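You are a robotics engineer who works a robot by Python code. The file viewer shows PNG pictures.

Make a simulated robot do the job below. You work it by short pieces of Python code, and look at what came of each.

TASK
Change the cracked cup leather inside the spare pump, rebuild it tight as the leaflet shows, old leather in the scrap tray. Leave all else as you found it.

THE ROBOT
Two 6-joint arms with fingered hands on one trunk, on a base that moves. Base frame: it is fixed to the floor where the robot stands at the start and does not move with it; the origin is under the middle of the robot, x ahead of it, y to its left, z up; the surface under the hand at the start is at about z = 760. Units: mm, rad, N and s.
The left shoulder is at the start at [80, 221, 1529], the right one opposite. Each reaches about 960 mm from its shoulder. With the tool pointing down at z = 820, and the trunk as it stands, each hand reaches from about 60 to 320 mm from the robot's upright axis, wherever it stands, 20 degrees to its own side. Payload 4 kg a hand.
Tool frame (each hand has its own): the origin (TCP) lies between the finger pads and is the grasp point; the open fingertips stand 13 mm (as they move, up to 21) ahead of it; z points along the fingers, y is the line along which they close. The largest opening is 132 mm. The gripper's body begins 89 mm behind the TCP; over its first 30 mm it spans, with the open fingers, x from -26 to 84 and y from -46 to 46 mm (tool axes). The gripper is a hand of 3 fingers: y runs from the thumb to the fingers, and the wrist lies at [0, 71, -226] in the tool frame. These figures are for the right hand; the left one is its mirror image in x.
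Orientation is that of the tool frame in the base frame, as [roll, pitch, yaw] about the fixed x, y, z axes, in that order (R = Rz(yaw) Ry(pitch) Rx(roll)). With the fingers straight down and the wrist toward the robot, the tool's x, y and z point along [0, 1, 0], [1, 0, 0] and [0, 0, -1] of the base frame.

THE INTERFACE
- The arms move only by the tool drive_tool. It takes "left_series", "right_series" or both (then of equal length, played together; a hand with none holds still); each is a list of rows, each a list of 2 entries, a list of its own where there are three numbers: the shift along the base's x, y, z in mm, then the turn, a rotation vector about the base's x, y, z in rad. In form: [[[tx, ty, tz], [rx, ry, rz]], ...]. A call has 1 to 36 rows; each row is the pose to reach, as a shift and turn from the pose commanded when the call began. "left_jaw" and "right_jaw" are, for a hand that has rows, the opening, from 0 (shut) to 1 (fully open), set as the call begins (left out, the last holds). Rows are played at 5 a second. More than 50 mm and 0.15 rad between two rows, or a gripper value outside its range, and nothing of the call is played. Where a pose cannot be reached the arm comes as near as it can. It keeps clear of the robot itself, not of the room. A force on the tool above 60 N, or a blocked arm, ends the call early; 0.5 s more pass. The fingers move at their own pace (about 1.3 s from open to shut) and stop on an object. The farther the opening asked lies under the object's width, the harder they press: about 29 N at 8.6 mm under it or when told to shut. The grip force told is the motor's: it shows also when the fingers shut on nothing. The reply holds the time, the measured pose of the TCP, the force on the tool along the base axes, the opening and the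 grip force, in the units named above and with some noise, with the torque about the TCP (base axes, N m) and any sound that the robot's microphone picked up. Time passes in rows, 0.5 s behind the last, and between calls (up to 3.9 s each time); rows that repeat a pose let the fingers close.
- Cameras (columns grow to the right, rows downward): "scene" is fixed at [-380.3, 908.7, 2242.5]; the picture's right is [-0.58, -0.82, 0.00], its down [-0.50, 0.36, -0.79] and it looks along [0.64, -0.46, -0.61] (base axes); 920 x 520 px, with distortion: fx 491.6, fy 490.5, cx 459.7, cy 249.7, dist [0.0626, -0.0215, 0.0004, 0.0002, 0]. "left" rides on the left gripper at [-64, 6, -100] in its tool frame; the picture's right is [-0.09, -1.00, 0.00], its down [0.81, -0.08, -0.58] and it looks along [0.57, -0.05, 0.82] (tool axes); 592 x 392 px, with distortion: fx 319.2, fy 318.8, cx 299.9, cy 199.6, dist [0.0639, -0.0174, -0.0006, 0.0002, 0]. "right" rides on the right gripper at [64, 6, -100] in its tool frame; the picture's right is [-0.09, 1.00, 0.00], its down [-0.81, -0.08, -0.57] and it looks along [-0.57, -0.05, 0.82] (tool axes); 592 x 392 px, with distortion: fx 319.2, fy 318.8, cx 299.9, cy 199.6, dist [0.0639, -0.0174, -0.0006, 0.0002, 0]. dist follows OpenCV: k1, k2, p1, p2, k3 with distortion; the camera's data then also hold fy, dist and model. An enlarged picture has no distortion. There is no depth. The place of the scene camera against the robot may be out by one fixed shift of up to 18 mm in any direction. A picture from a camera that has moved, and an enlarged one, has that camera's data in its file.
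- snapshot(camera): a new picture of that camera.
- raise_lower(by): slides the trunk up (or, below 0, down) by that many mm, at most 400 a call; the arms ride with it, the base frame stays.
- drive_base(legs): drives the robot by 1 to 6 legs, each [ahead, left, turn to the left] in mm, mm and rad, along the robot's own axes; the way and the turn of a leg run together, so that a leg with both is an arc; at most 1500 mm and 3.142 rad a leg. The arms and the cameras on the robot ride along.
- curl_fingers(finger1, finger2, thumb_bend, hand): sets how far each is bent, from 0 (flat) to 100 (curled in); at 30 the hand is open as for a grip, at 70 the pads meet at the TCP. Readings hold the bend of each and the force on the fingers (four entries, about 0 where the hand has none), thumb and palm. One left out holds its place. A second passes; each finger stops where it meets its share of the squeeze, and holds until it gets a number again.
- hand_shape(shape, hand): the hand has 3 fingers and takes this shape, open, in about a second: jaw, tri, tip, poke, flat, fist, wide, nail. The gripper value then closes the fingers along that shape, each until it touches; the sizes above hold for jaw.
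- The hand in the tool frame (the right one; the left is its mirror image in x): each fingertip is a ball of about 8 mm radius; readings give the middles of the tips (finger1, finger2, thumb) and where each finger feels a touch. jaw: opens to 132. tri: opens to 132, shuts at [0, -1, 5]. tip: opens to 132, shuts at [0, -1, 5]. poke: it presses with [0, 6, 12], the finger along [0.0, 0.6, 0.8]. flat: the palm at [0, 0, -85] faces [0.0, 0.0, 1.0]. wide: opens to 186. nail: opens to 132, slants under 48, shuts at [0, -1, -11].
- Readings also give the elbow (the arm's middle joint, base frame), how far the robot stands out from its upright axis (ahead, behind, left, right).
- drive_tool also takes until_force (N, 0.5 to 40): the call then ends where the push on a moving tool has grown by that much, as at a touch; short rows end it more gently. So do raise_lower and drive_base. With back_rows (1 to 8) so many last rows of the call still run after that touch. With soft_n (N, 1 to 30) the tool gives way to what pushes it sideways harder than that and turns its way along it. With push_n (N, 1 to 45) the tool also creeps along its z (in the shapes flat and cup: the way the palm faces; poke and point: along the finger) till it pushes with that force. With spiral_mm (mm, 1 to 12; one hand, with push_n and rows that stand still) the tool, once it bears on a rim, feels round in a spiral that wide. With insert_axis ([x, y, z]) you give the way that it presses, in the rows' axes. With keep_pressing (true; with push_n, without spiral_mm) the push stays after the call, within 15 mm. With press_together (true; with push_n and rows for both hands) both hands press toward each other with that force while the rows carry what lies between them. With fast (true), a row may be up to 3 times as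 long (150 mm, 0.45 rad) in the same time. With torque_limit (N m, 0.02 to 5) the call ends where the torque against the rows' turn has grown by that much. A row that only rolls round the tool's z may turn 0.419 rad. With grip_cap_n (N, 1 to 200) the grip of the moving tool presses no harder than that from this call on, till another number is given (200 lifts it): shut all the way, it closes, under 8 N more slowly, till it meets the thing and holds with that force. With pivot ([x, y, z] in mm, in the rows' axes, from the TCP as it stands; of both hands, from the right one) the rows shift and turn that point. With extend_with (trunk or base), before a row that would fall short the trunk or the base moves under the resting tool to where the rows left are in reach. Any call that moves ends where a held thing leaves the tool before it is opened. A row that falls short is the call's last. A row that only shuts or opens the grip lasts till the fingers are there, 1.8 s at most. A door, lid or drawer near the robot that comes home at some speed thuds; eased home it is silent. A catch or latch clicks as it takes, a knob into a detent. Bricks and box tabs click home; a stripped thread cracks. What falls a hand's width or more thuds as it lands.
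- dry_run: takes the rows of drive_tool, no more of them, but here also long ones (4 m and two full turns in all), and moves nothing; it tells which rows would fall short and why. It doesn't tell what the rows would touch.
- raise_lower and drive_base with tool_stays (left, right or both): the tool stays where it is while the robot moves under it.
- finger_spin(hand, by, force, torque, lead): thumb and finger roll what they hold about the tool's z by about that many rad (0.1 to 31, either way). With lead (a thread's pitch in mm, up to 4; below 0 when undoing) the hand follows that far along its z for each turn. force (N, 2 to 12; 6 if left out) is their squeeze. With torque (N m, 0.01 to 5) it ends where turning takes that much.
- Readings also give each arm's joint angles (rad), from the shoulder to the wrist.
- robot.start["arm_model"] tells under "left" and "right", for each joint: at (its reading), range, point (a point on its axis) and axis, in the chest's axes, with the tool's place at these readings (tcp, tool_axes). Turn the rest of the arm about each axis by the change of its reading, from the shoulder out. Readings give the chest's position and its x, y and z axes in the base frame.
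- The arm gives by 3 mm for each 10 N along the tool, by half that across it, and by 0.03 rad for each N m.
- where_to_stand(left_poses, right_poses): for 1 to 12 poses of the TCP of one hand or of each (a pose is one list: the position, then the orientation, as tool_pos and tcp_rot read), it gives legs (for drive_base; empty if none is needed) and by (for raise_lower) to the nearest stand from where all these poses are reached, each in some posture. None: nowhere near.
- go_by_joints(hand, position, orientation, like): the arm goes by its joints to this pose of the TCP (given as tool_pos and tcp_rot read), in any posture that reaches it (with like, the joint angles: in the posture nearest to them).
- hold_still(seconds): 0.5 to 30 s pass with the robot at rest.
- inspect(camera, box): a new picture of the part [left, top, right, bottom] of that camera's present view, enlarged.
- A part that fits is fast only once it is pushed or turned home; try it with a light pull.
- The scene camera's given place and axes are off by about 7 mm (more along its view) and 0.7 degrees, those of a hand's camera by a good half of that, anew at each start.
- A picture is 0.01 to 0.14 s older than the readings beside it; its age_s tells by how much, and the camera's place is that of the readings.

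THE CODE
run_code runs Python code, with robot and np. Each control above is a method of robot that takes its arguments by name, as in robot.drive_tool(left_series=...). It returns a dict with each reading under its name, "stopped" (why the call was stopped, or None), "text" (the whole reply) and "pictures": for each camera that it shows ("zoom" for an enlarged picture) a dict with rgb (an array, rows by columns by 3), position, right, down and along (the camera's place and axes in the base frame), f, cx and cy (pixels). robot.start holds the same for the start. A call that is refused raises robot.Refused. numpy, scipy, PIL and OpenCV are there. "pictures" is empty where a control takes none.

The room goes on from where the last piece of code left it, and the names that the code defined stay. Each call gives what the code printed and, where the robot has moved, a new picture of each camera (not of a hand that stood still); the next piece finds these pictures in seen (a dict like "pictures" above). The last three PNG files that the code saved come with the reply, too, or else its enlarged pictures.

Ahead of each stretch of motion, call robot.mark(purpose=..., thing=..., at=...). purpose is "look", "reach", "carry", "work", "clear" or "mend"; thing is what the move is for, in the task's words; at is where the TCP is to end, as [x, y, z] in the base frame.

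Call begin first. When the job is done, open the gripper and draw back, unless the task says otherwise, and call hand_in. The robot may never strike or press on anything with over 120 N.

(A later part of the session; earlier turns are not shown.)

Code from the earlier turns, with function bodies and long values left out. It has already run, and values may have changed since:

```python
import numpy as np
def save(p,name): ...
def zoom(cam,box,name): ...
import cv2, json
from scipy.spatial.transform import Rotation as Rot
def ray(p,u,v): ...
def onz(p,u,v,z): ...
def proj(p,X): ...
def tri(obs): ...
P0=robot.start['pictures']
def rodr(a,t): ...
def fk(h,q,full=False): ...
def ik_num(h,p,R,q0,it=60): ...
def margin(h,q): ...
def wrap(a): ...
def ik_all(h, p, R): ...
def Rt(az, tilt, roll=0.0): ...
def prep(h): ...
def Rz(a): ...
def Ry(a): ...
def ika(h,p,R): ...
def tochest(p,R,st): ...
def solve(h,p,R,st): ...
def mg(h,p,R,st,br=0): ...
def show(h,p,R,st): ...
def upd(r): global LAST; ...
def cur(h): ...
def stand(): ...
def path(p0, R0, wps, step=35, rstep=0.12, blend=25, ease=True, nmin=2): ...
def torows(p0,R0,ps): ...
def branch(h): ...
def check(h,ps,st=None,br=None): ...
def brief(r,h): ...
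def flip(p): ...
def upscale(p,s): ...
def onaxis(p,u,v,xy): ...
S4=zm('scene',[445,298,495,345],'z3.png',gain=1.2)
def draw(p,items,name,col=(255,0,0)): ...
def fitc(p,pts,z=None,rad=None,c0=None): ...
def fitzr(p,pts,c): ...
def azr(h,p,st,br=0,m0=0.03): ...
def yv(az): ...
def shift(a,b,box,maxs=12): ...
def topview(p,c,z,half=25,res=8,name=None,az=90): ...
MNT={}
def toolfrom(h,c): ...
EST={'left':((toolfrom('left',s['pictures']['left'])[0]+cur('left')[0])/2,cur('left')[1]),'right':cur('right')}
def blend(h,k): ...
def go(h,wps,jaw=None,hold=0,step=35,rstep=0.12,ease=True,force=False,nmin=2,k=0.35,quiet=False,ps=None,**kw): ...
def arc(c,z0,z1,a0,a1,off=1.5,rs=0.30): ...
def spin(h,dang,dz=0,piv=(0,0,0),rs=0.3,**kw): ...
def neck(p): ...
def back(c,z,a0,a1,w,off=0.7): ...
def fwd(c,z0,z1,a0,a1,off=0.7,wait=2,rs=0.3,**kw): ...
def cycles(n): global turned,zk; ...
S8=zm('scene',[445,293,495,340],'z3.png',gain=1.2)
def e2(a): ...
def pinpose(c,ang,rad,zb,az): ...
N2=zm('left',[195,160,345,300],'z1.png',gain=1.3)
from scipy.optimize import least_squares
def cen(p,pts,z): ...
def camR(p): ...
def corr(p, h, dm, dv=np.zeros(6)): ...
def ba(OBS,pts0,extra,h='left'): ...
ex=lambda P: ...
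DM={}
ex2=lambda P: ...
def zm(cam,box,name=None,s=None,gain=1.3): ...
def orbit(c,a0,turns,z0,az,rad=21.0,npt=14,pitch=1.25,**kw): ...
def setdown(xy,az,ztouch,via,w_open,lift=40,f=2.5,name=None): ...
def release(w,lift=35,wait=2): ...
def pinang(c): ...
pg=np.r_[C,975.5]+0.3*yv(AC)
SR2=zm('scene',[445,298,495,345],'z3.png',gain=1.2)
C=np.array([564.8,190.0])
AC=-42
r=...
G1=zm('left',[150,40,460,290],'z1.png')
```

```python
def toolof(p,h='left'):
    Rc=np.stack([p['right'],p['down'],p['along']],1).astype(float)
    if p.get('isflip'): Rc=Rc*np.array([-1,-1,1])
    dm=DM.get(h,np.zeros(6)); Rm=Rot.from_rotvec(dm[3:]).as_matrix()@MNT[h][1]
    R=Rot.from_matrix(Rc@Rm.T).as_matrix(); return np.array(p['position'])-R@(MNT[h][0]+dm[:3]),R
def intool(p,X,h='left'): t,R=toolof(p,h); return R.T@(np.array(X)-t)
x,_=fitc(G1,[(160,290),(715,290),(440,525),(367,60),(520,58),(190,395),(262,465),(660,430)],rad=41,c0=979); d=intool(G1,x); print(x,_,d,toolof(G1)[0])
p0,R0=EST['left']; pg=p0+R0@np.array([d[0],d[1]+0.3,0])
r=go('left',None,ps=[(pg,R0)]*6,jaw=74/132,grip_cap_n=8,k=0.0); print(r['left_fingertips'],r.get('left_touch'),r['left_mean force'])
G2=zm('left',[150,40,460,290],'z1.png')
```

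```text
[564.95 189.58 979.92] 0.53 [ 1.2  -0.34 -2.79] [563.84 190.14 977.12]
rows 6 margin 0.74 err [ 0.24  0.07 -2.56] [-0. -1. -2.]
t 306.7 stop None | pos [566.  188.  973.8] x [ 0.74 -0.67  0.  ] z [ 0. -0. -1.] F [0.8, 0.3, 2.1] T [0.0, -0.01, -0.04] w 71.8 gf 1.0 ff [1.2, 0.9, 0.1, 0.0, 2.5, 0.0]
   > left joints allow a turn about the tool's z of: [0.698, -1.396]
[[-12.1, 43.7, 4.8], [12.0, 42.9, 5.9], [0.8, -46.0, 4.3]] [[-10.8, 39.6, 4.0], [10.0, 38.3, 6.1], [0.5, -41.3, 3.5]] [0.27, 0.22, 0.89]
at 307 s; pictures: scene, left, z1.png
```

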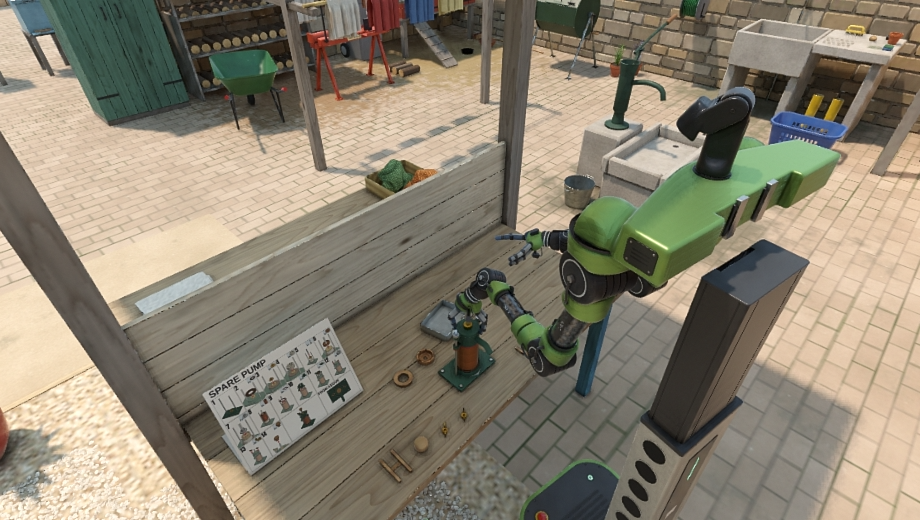

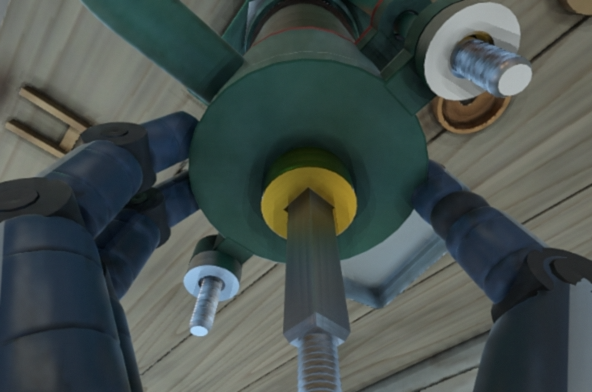

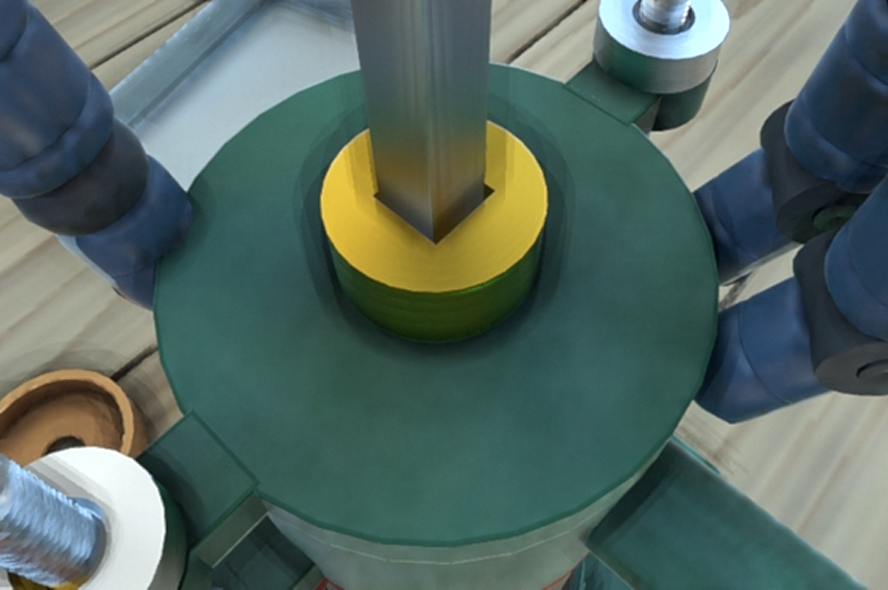

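```python
x,_=fitc(G2,[(154,300),(719,300),(440,546),(360,70),(520,66),(186,412),(259,488),(672,436)],rad=41,c0=979); d=intool(G2,x); print(x,_,d,toolof(G2)[0])
x,_=fitc(G2,[(321,205),(548,205),(435,292),(369,129),(487,122),(349,262),(521,262)],rad=15,c0=993); d=intool(G2,x); print(x,_,d)
SR2=zm('scene',[450,308,490,342],'z3.png',gain=1.4)
G3=zm('left',[370,110,500,240],'z1.png',gain=1.7)
G4=zm('left',[120,100,250,230],'z2.png',gain=1.7)
```

```text
[562.93 188.07 978.74] 0.37 [-1.29 -0.21 -3.14] [563.75 187.04 975.6 ]
[562.85 188.41 992.93] 0.19 [ -1.53  -0.43 -17.34]
at 307 s; pictures: z3.png, z1.png, z2.png
```

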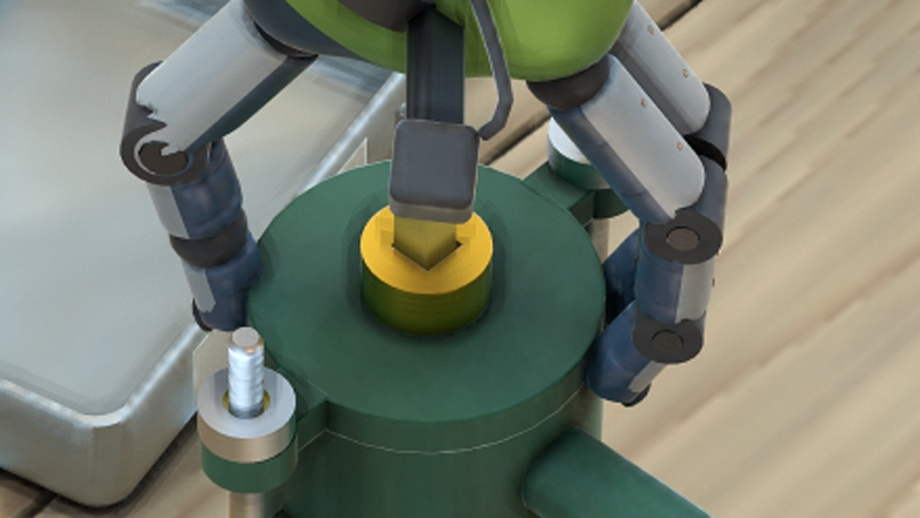

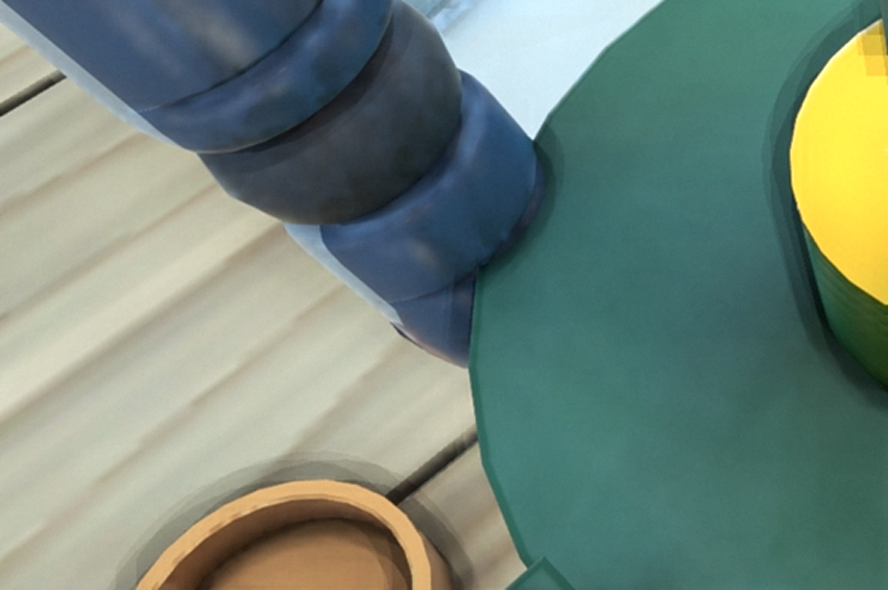

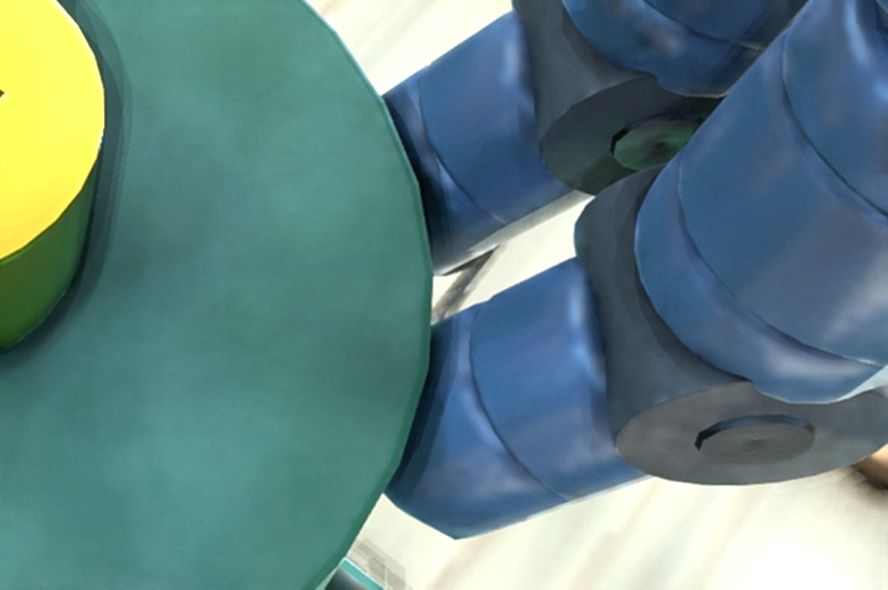

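```python
p0,R0=EST['left']
r=go('left',None,ps=[(p0+R0@np.array([-1.0,0,0]),R0)]*5,jaw=69/132,grip_cap_n=8,k=0.0); print(r['left_fingertips'],r.get('left_touch'),r['left_mean force'])
G2=zm('left',[150,40,460,290],'z1.png'); print(toolof(G2)[0])
```

```text
rows 5 margin 0.74 err [ 0.79 -0.2  -2.76] [-0. -1. -4.]
t 308.0 stop None | pos [565.8 188.4 973.6] x [ 0.74 -0.67  0.  ] z [ 0. -0. -1.] F [2.5, -1.7, 1.3] T [0.0, -0.04, -0.02] w 70.9 gf 5.9 ff [2.9, 2.8, 0.1, 0.0, 5.8, 0.0]
   > left joints allow a turn about the tool's z of: [0.698, -1.396]
[[-12.1, 43.7, 4.8], [11.4, 41.8, 5.1], [0.2, -44.8, 4.1]] [[-10.9, 38.8, 4.9], [9.9, 37.9, 4.4], [-0.3, -40.4, 4.3]] [1.5, -1.16, 1.6]
[563.54 187.33 975.39]
at 308 s; pictures: scene, z1.png
```

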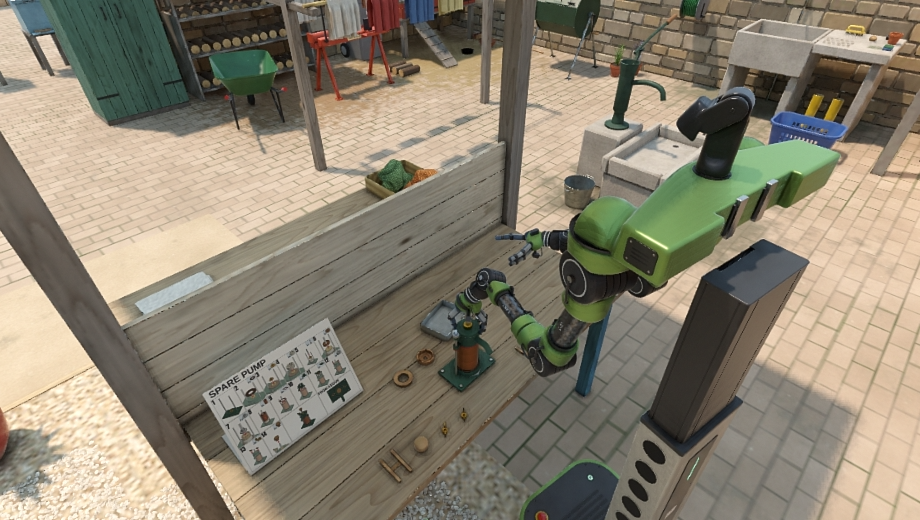

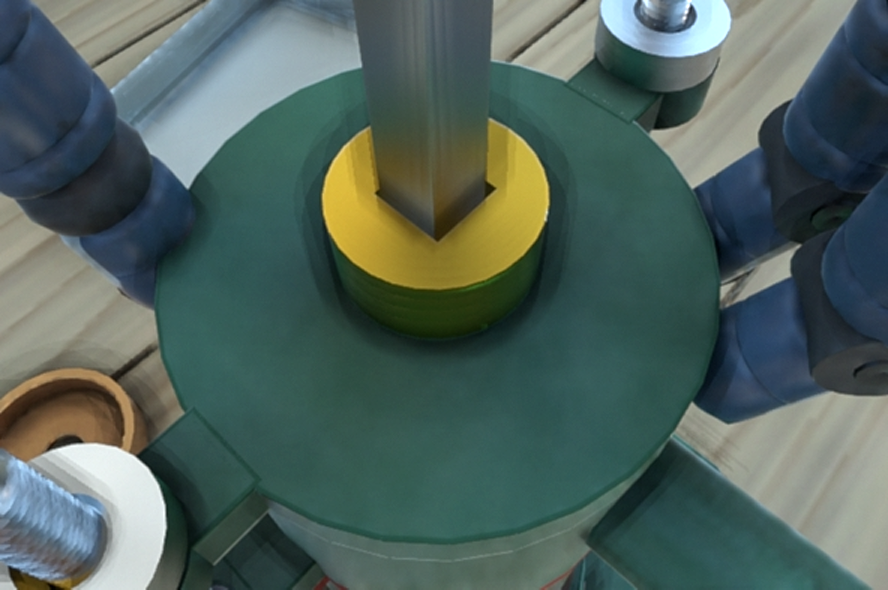

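```python
robot.mark(purpose='carry',thing='pump cover with washers',at=[485,420,773])
p0,R0=EST['left']; p0=p0+[0.3,-0.2,0]; COV_OFF=(p0.copy(),R0.copy()); COV_PIC=G2
r=go('left',None,ps=[(p0+[0,0,z],R0) for z in (0,1,2.5,4,5,5,5,5)],jaw=67/132,grip_cap_n=10,k=0.0,until_force=8); print(r['left_fingertips'],r.get('left_touch'),r.get('left_mean force'))
G2=zm('left',[150,40,460,290],'z1.png'); print(toolof(G2)[0])
SR2=zm('scene',[450,308,490,342],'z3.png',gain=1.4)
```

```text
rows 8 margin 0.72 err [-1.01  0.2  -4.56] [-0.  3. -2.]
t 310.2 stop None | pos [564.3 188.6 976.8] x [ 0.74 -0.67 -0.  ] z [-0. -0. -1.] F [2.1, -1.4, -4.8] T [-0.03, -0.02, 0.01] w 69.8 gf 7.5 ff [4.8, 4.1, 0.0, 0.0, 9.3, 0.1]
   > left joints allow a turn about the tool's z of: [0.698, -1.222]
[[-12.0, 42.7, 5.8], [11.4, 41.8, 5.1], [-0.6, -44.5, 4.2]] [[-11.5, 38.8, 5.1], [9.9, 37.7, 5.7], [-0.2, -41.4, 3.7]] [2.46, -1.58, -5.87]
[564.04 189.9  979.01]
at 310 s; pictures: scene, z1.png, z3.png
```

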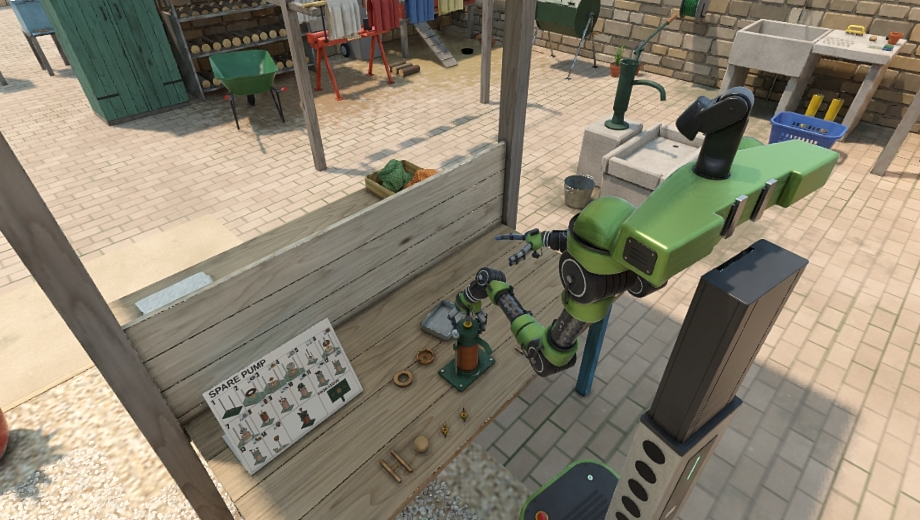

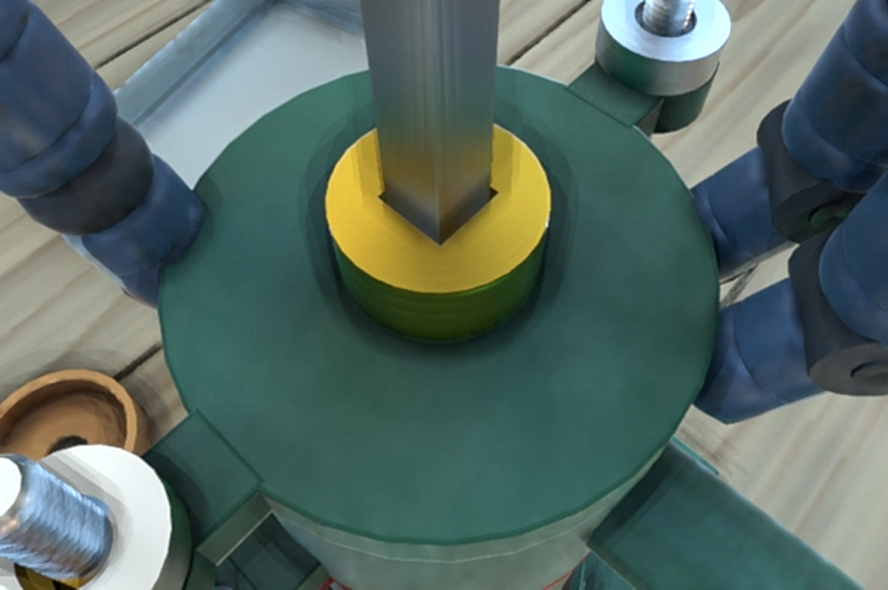

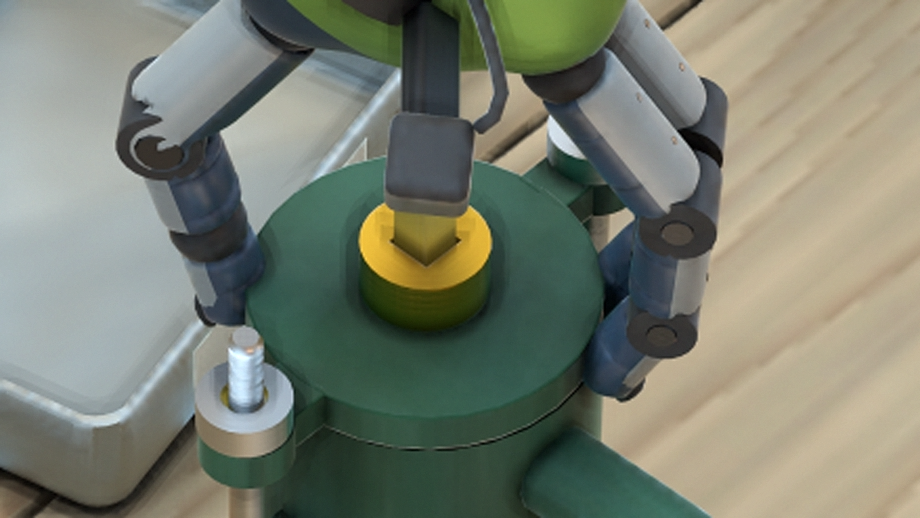

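```python
def coverin(p,pts): 
    x,e=fitc(p,pts,rad=41,c0=toolof(p)[0][2]+3); return intool(p,x)
print(coverin(G2,[(160,300),(719,300),(440,545),(366,70),(520,69),(196,411),(263,484),(672,436)]))
p0,R0=EST['left']; p0=p0+[0.6,-0.4,0]
r=go('left',None,ps=[(p0+[0,0,z],R0) for z in (0,0,0,1,3,5,7,9,10,10,10)],jaw=63/132,grip_cap_n=15,k=0.0,until_force=8); print(r['left_fingertips'],r.get('left_touch'),r.get('left_mean force'))
G3=zm('left',[150,40,460,290],'z1.png'); print(toolof(G3)[0],shift(G2,G3,(320,250,560,350)))
SR2=zm('scene',[450,305,490,342],'z3.png',gain=1.4)
```

```text
[-0.68  0.18 -2.07]
rows 11 margin 0.70 err [ 0.39 -0.    0.24] [-0.  1. -2.]
t 312.6 stop None | pos [566.3 188.  991.6] x [ 0.74 -0.67  0.  ] z [ 0. -0. -1.] F [-0.2, -0.2, -4.2] T [-0.05, -0.01, 0.0] w 68.8 gf 14.7 ff [7.8, 6.9, 0.0, 0.1, 14.6, 0.0]
   > left joints allow a turn about the tool's z of: [0.698, -1.222]
[[-12.0, 42.7, 5.8], [12.3, 40.3, 5.3], [-0.6, -44.5, 4.2]] [[-11.3, 39.3, 4.6], [9.6, 38.1, 5.2], [-0.4, -41.6, 3.7]] [-0.06, 0.36, -5.31]
[565.45 188.81 990.12] (array([-0.26,  4.07]), 0.996)
at 313 s; pictures: scene, left, z1.png, z3.png
```

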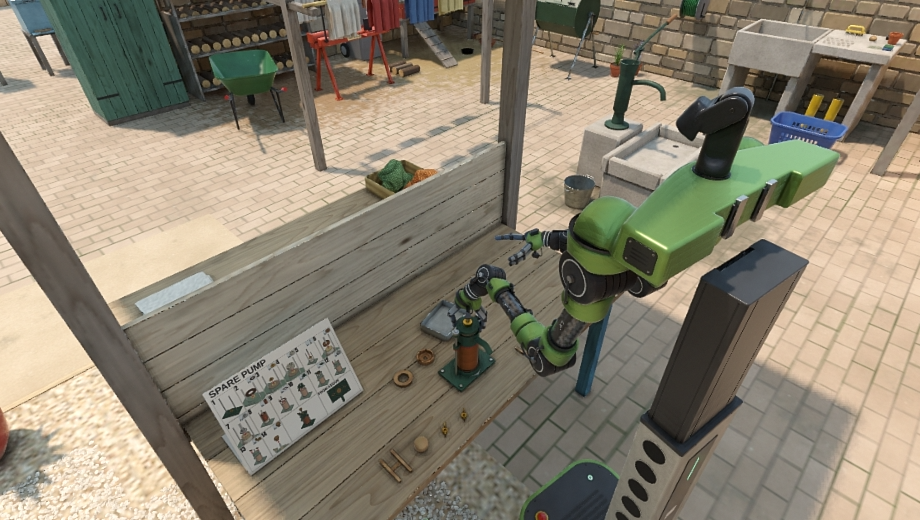

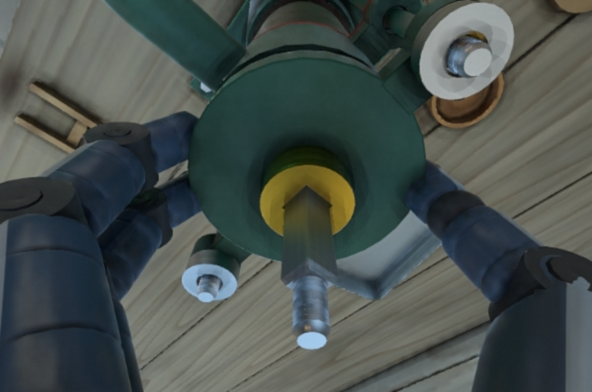

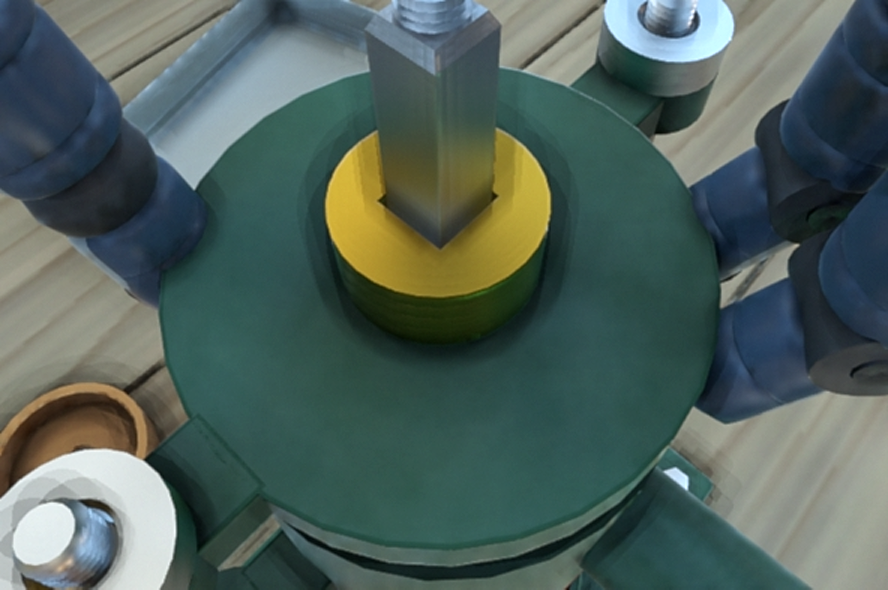

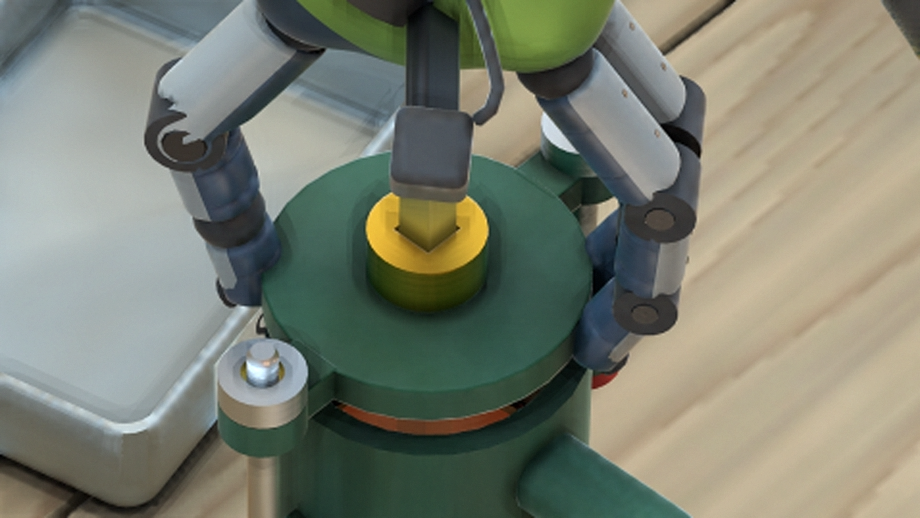

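```python
def edgefit(p,c0,rad,Rn=None,angs=None,search=7,chan=None,ret=False):
    # refine a circle (centre c0, radius rad, horizontal unless Rn) on picture p by edge search; fits the centre in 3D
    im=cv2.GaussianBlur(p['rgb'].astype(np.float32),(0,0),1.2); c=np.array(c0,float); Rn=np.eye(3) if Rn is None else Rn
    angs=np.arange(0,360,6) if angs is None else np.array(angs); a=np.radians(angs); D=np.stack([np.cos(a),np.sin(a),0*a],1)@Rn.T
    for it in range(3):
        uv=proj(p,c+D*rad); n=proj(p,c+D*(rad+0.5))-uv; t=proj(p,c+D*rad+np.cross(Rn[:,2],D)*0.3)-uv; t/=np.linalg.norm(t,axis=1)[:,None]; n=np.stack([t[:,1],-t[:,0]],1)
        s=np.arange(-search,search+.01,0.25); G=uv[:,None,:]+n[:,None,:]*s[None,:,None]
        v=cv2.remap(im,G[...,0].astype(np.float32),G[...,1].astype(np.float32),cv2.INTER_LINEAR,borderMode=cv2.BORDER_REPLICATE)
        g=np.linalg.norm(v[:,4:]-v[:,:-4],axis=2); k=g.argmax(1); pts=uv+n*s[2:-2][k][:,None]; w=np.clip(g.max(1)/np.median(g.max(1)),0,1)
        H,W=im.shape[:2]; w*= (uv[:,0]>5)&(uv[:,0]<W-5)&(uv[:,1]>5)&(uv[:,1]<H-5)
        f=lambda x:w*np.sum((proj(p,x+D*rad)-pts)*n,1)
        sol=least_squares(f,c,loss='cauchy',f_scale=0.8); c=sol.x; search=max(3,search*0.6)
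    return c,round(float(np.median(np.abs(sol.fun[w>0]))),2)
def glandin(p,g=(-0.7,0,-16.5)):
    t,R=toolof(p); c,e=edgefit(p,t+R@np.array(g),15,search=12); return intool(p,c),e
print(glandin(COV_PIC),glandin(G2),glandin(G3))
r=upd(robot.hold_still(seconds=2)); print(r['t'],r['left_contact_force'],r['left_grip_width'])
G4=zm('left',[150,40,460,290],'z1.png'); print(glandin(G4),shift(G3,G4,(320,250,560,350)))
```

```text
(array([ -1.36,  -0.4 , -18.09]), 0.16) (array([ -1.22,  -0.09, -17.09]), 0.08) (array([ -1.74,  -0.06, -17.02]), 0.15)
314.6 [0.5, -0.6, -5.4] 68.8
(array([ -1.7 ,  -0.05, -16.96]), 0.13) (array([-0.02, -0.01]), 0.999)
at 315 s; pictures: scene, z1.png
```

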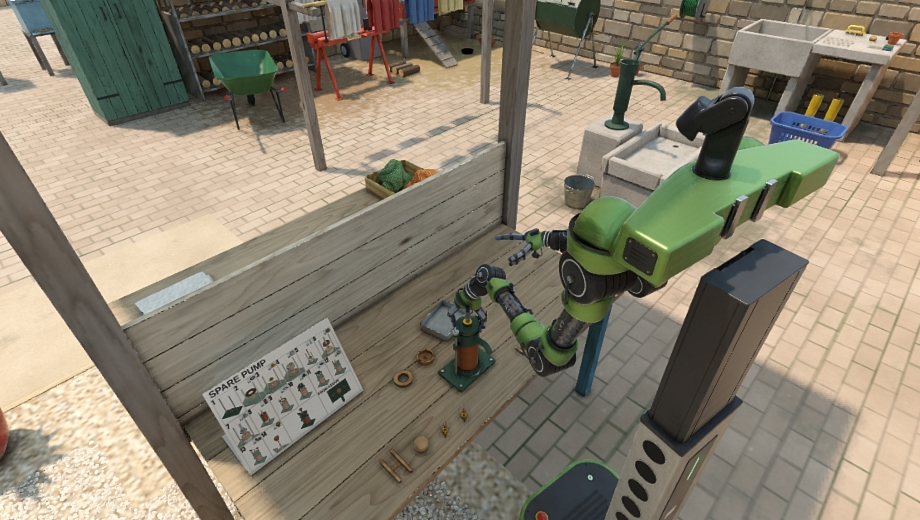

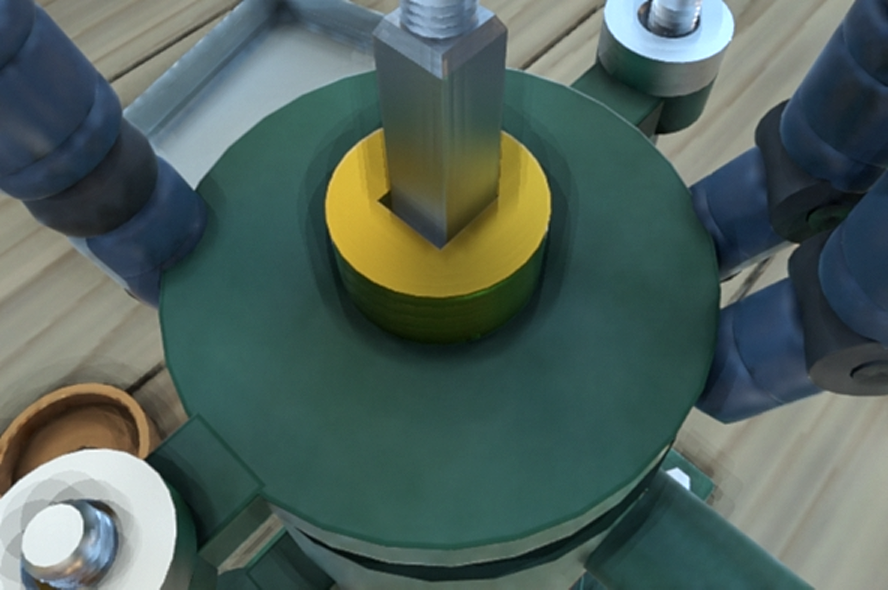

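```python
p0,R0=EST['left']; p0=p0+[-0.3,-0.3,0]
r=go('left',[(p0+[0,0,88],R0,5)],k=0.2,until_force=5)
G5=zm('left',[150,0,540,340],'z1.png',s=1.8); print(glandin(zm('left',[150,40,460,290])))
SR2=zm('scene',[440,285,500,345],'z3.png',gain=1.3)
```

```text
rows 19 margin 0.49 err [ 1.49  0.9  -1.96] [-0.  1. -2.]
t 318.9 stop None | pos [ 567.1  188.6 1077.4] x [ 0.74 -0.67  0.  ] z [ 0. -0. -1.] F [0.3, 0.2, -5.4] T [-0.01, 0.0, 0.03] w 68.8 gf 14.9 ff [7.8, 6.7, 0.0, 0.0, 14.5, 0.1]
   > left joints allow a turn about the tool's z of: [0.698, -0.873]
(array([ -1.93,  -0.05, -17.06]), 0.19)
at 319 s; pictures: scene, left, z1.png, z3.png
```

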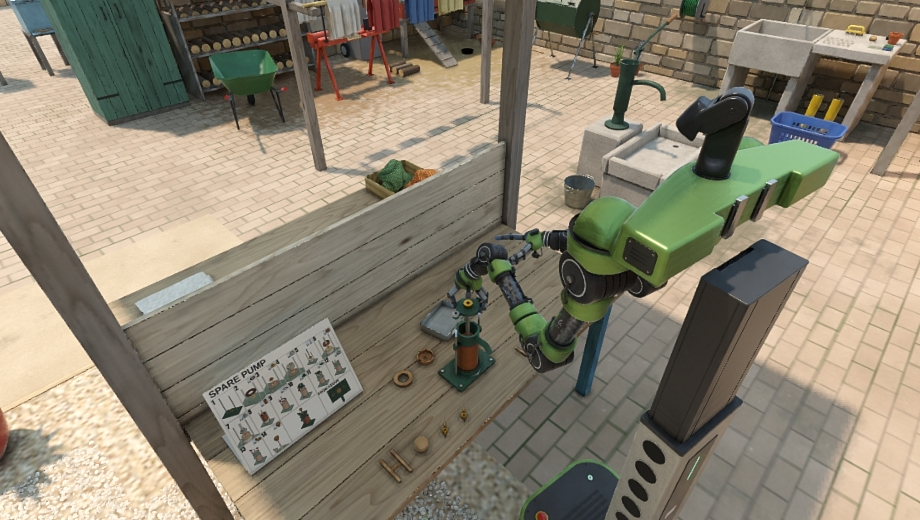

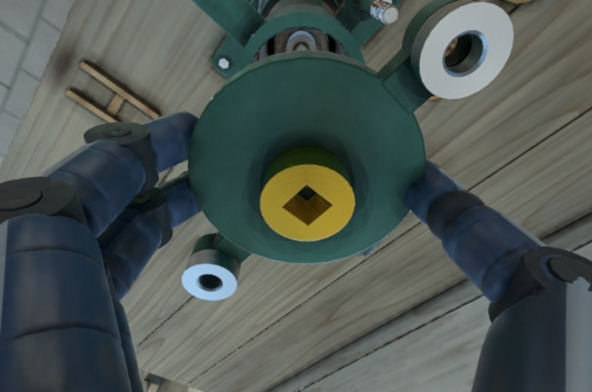

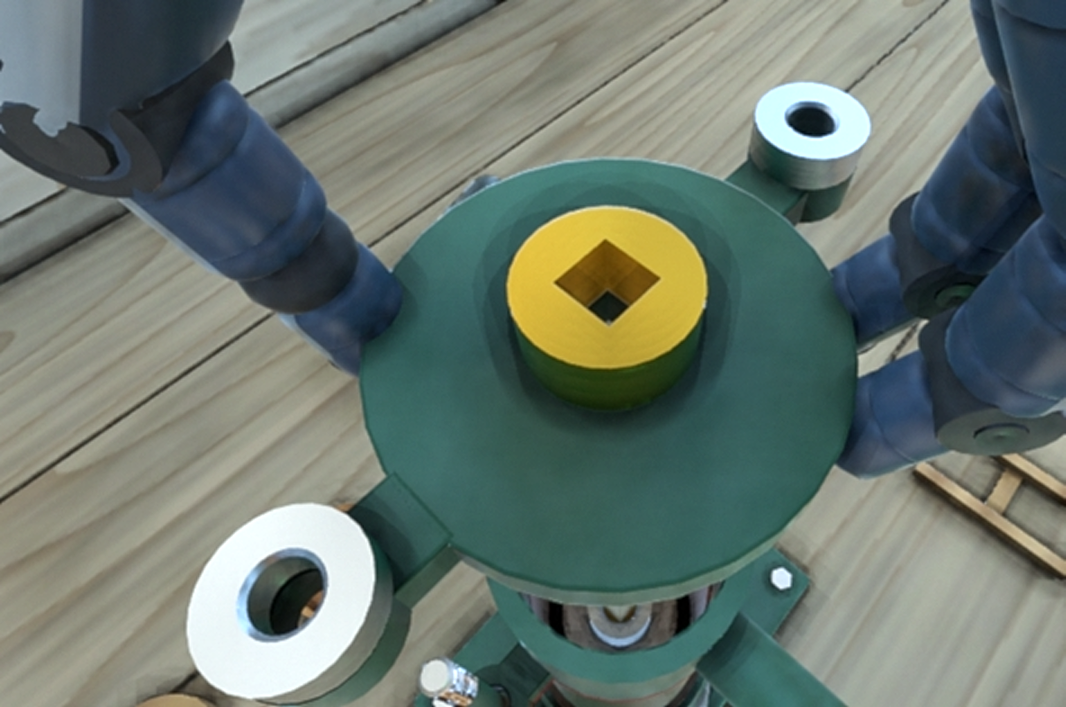

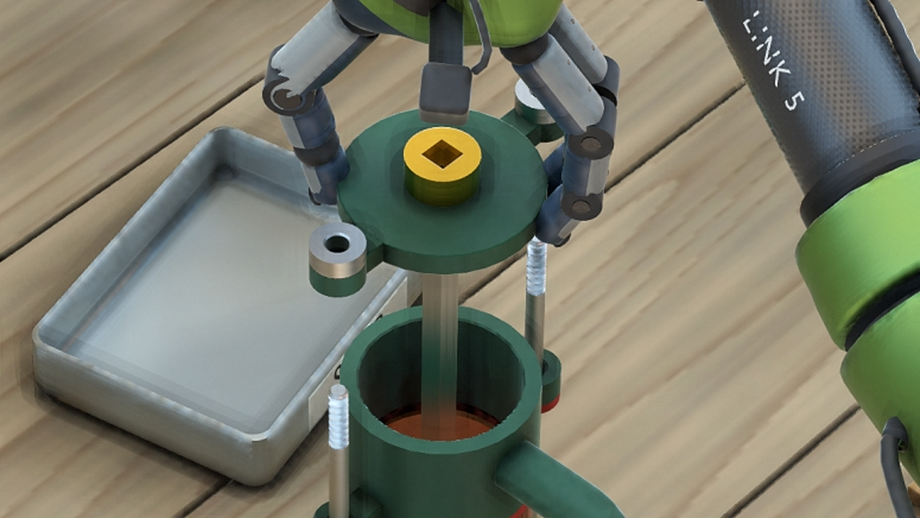

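```python
COV_HI=(EST['left'][0].copy(),EST['left'][1].copy()); COV_HIPIC=G5; COV_HIS=SR2
P0L=corr(dict(P0['left'],isflip=False),'left',DM['left'])
print([onz(P0L,u,v,770) for u,v in [(305,50),(437,36),(310,107),(428,97),(368,72)]])
HL=onz(P0L,368,72,769)[:2]
robot.mark(purpose='carry',thing='pump cover with washers',at=[*HL.round(),782])
r=go('left',[([548,260,1078],Rt(-36,0)),([470,430,1060],Rt(-22,0)),([*HL,1040],Rt(-8,0))],step=28,rstep=0.06)
print(glandin(zm('left',[150,40,460,290],'z1.png')))
SR2=zm('scene',[360,380,460,490],'z3.png',gain=1.3)
```

```text
[array([441.25, 579.82, 770.  ]), array([346.75, 563.21, 770.  ]), array([432.91, 621.99, 770.  ]), array([338.69, 606.26, 770.  ]), array([391.03, 591.12, 770.  ])]
rows 17 margin 0.49 err [ 0.2  -0.24 -0.3 ] [5. 4. 3.]
t 323.5 stop None | pos [ 391.   591.1 1039.7] x [ 0.99 -0.14 -0.01] z [-0.    0.01 -1.  ] F [0.7, 0.1, -4.6] T [0.0, -0.01, 0.02] w 69.2 gf 14.9 ff [8.0, 6.5, 0.0, 0.1, 14.4, 0.1]
   > left joints allow a turn about the tool's z of: [0.349, -1.222]
(array([ -0.05,  -0.12, -14.76]), 0.92)
at 323 s; pictures: scene, left, z1.png, z3.png
```

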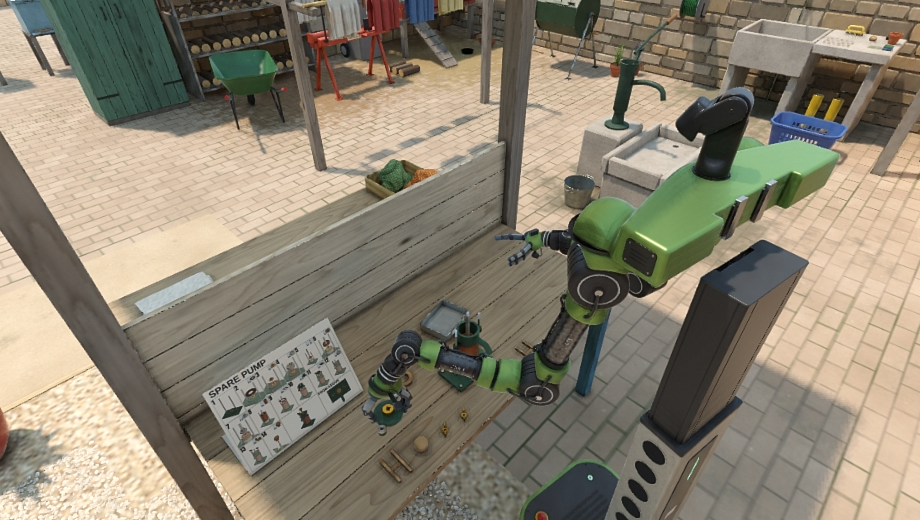

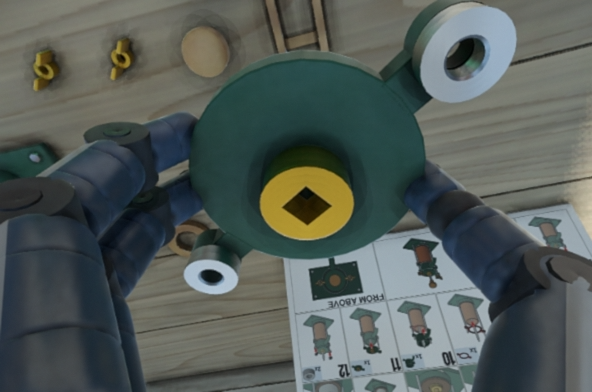

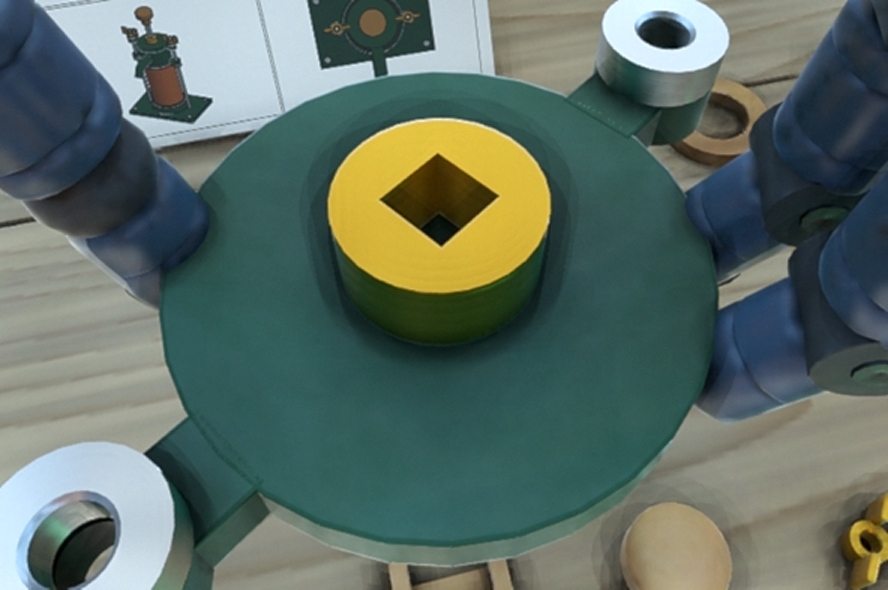

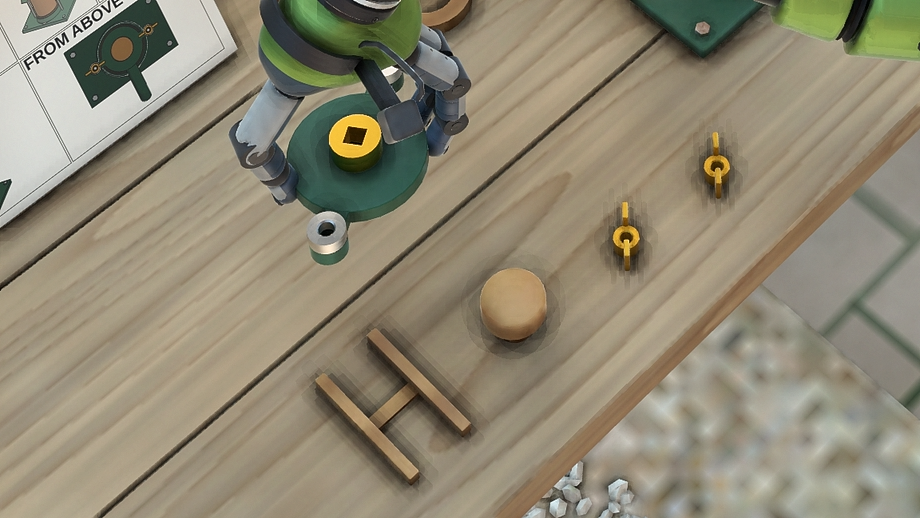

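```python
r=upd(robot.raise_lower(by=-218)); brief(r,'left'); print(r['chest position'],cur('right')[0])
for h in ('left','right'): EST[h]=(EST[h][0]-[0,0,218],EST[h][1]); blend(h,0.5)
G6=zm('left',[150,40,460,290],'z1.png')
SR2=zm('scene',[365,425,430,490],'z3.png',gain=1.3)
```

```text
t 326.7 stop None | pos [390.7 590.  823.2] x [ 0.99 -0.14 -0.01] z [-0.    0.01 -1.  ] F [-0.1, 0.4, -5.8] T [0.0, 0.01, -0.04] w 69.2 gf 15.0 ff [8.1, 6.5, 0.1, 0.0, 14.4, 0.1]
[3.2, 1.3, 1366.7] [700.2 -79.8 896.1]
at 327 s; pictures: scene, right, left, z1.png, z3.png
```

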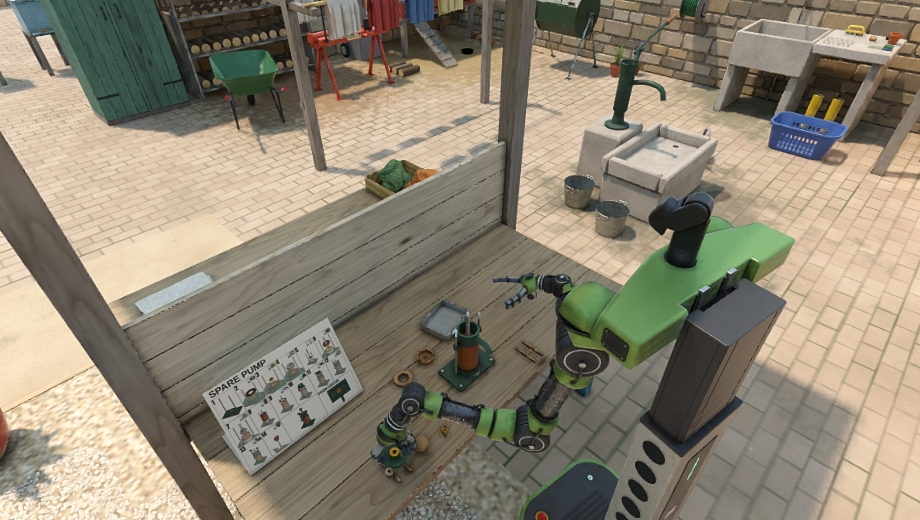

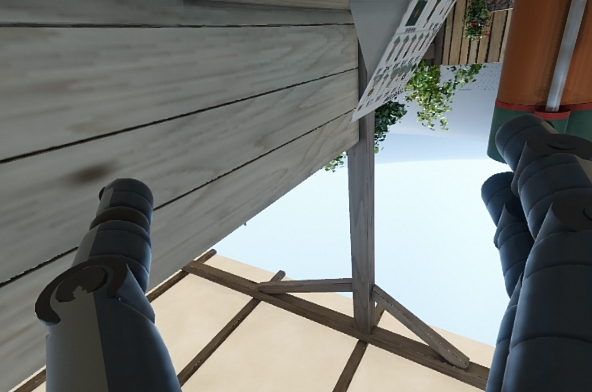

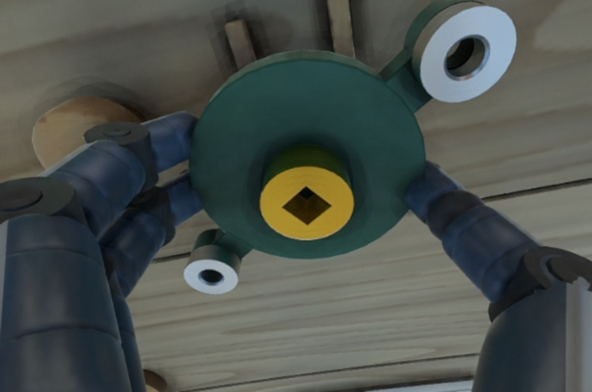

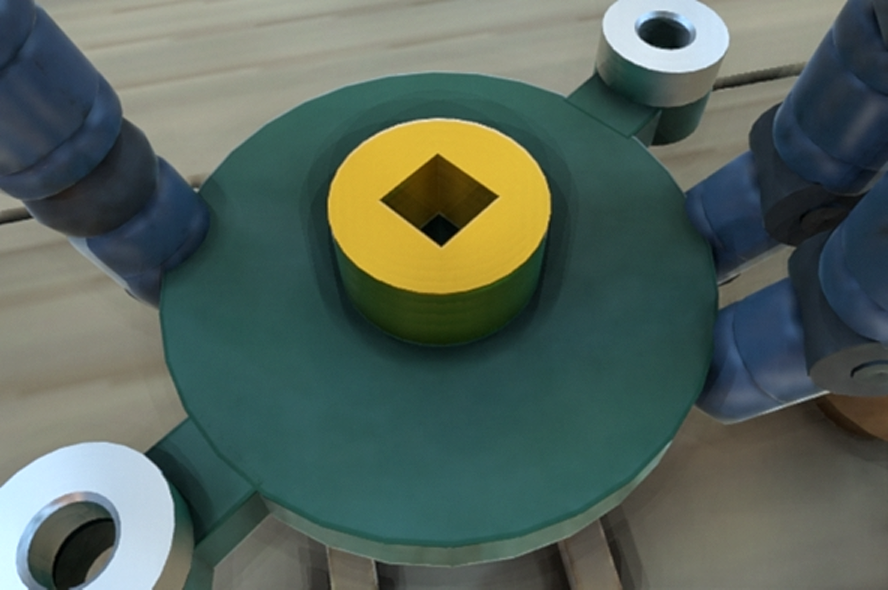

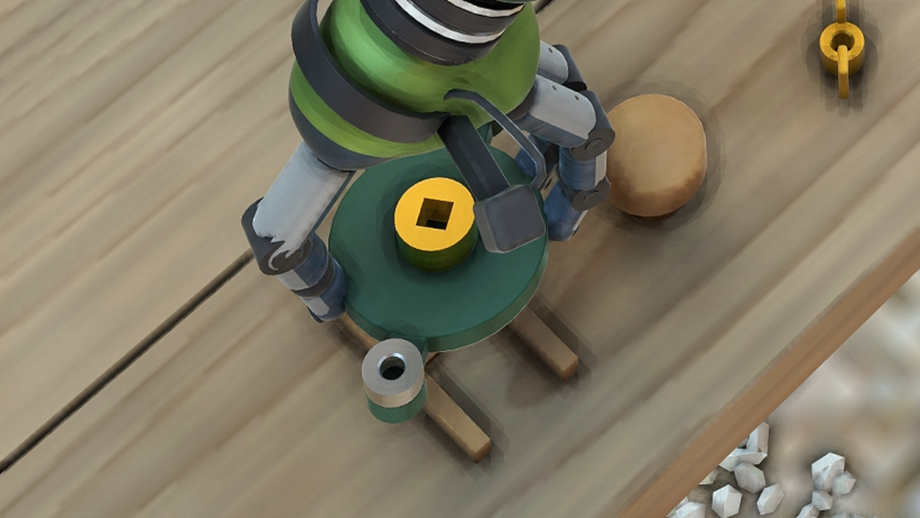

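```python
def full(h): 
    p=dict(robot.snapshot(camera=h)['pictures'][h],isflip=False); return corr(p,h,DM[h]) if h in DM else p
F=full('left'); print(tri([(F,234,21),(P0L,437,36)]),onz(F,234,21,768))
p0,R0=EST['left']
r=go('left',[([*HL,792],Rt(-8,0),14)],quiet=True)
r=go('left',[([*HL,772],None,1.5)],until_force=3.5,ease=False); print(r['left_fingertips'])
G6=zm('left',[150,40,460,290],'z1.png')
```

```text
(array([343.98, 563.76, 763.33]), [0.26, 0.26]) [343.38 564.34 768.  ]
rows 14 margin 0.57 err [0.1  0.56 5.9 ] [-1. -1.  2.]
t 331.3 stop stopped in row 14 (left hand): the force on the tool changed by as much as was asked; the commanded pose now lies on the row's line, as far along as the tool got | pos [390.9 591.9 777.9] x [ 0.99 -0.14  0.  ] z [ 0. -0. -1.] F [0.0, -0.1, -5.1] T [-0.05, -0.02, 0.01] w 68.8 gf 15.0 ff [8.0, 7.4, 0.0, 0.0, 15.2, 0.0]
   > left joints allow a turn about the tool's z of: [0.349, -1.571]
   > stopped in row 14 (left hand): the force on the tool changed by as much as was asked; the commanded pose now lies on the row's line, as far along as the tool got
[[-12.0, 42.7, 5.8], [11.7, 41.2, 5.5], [-0.6, -44.5, 4.2]]
at 331 s; pictures: scene, left, z1.png
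```

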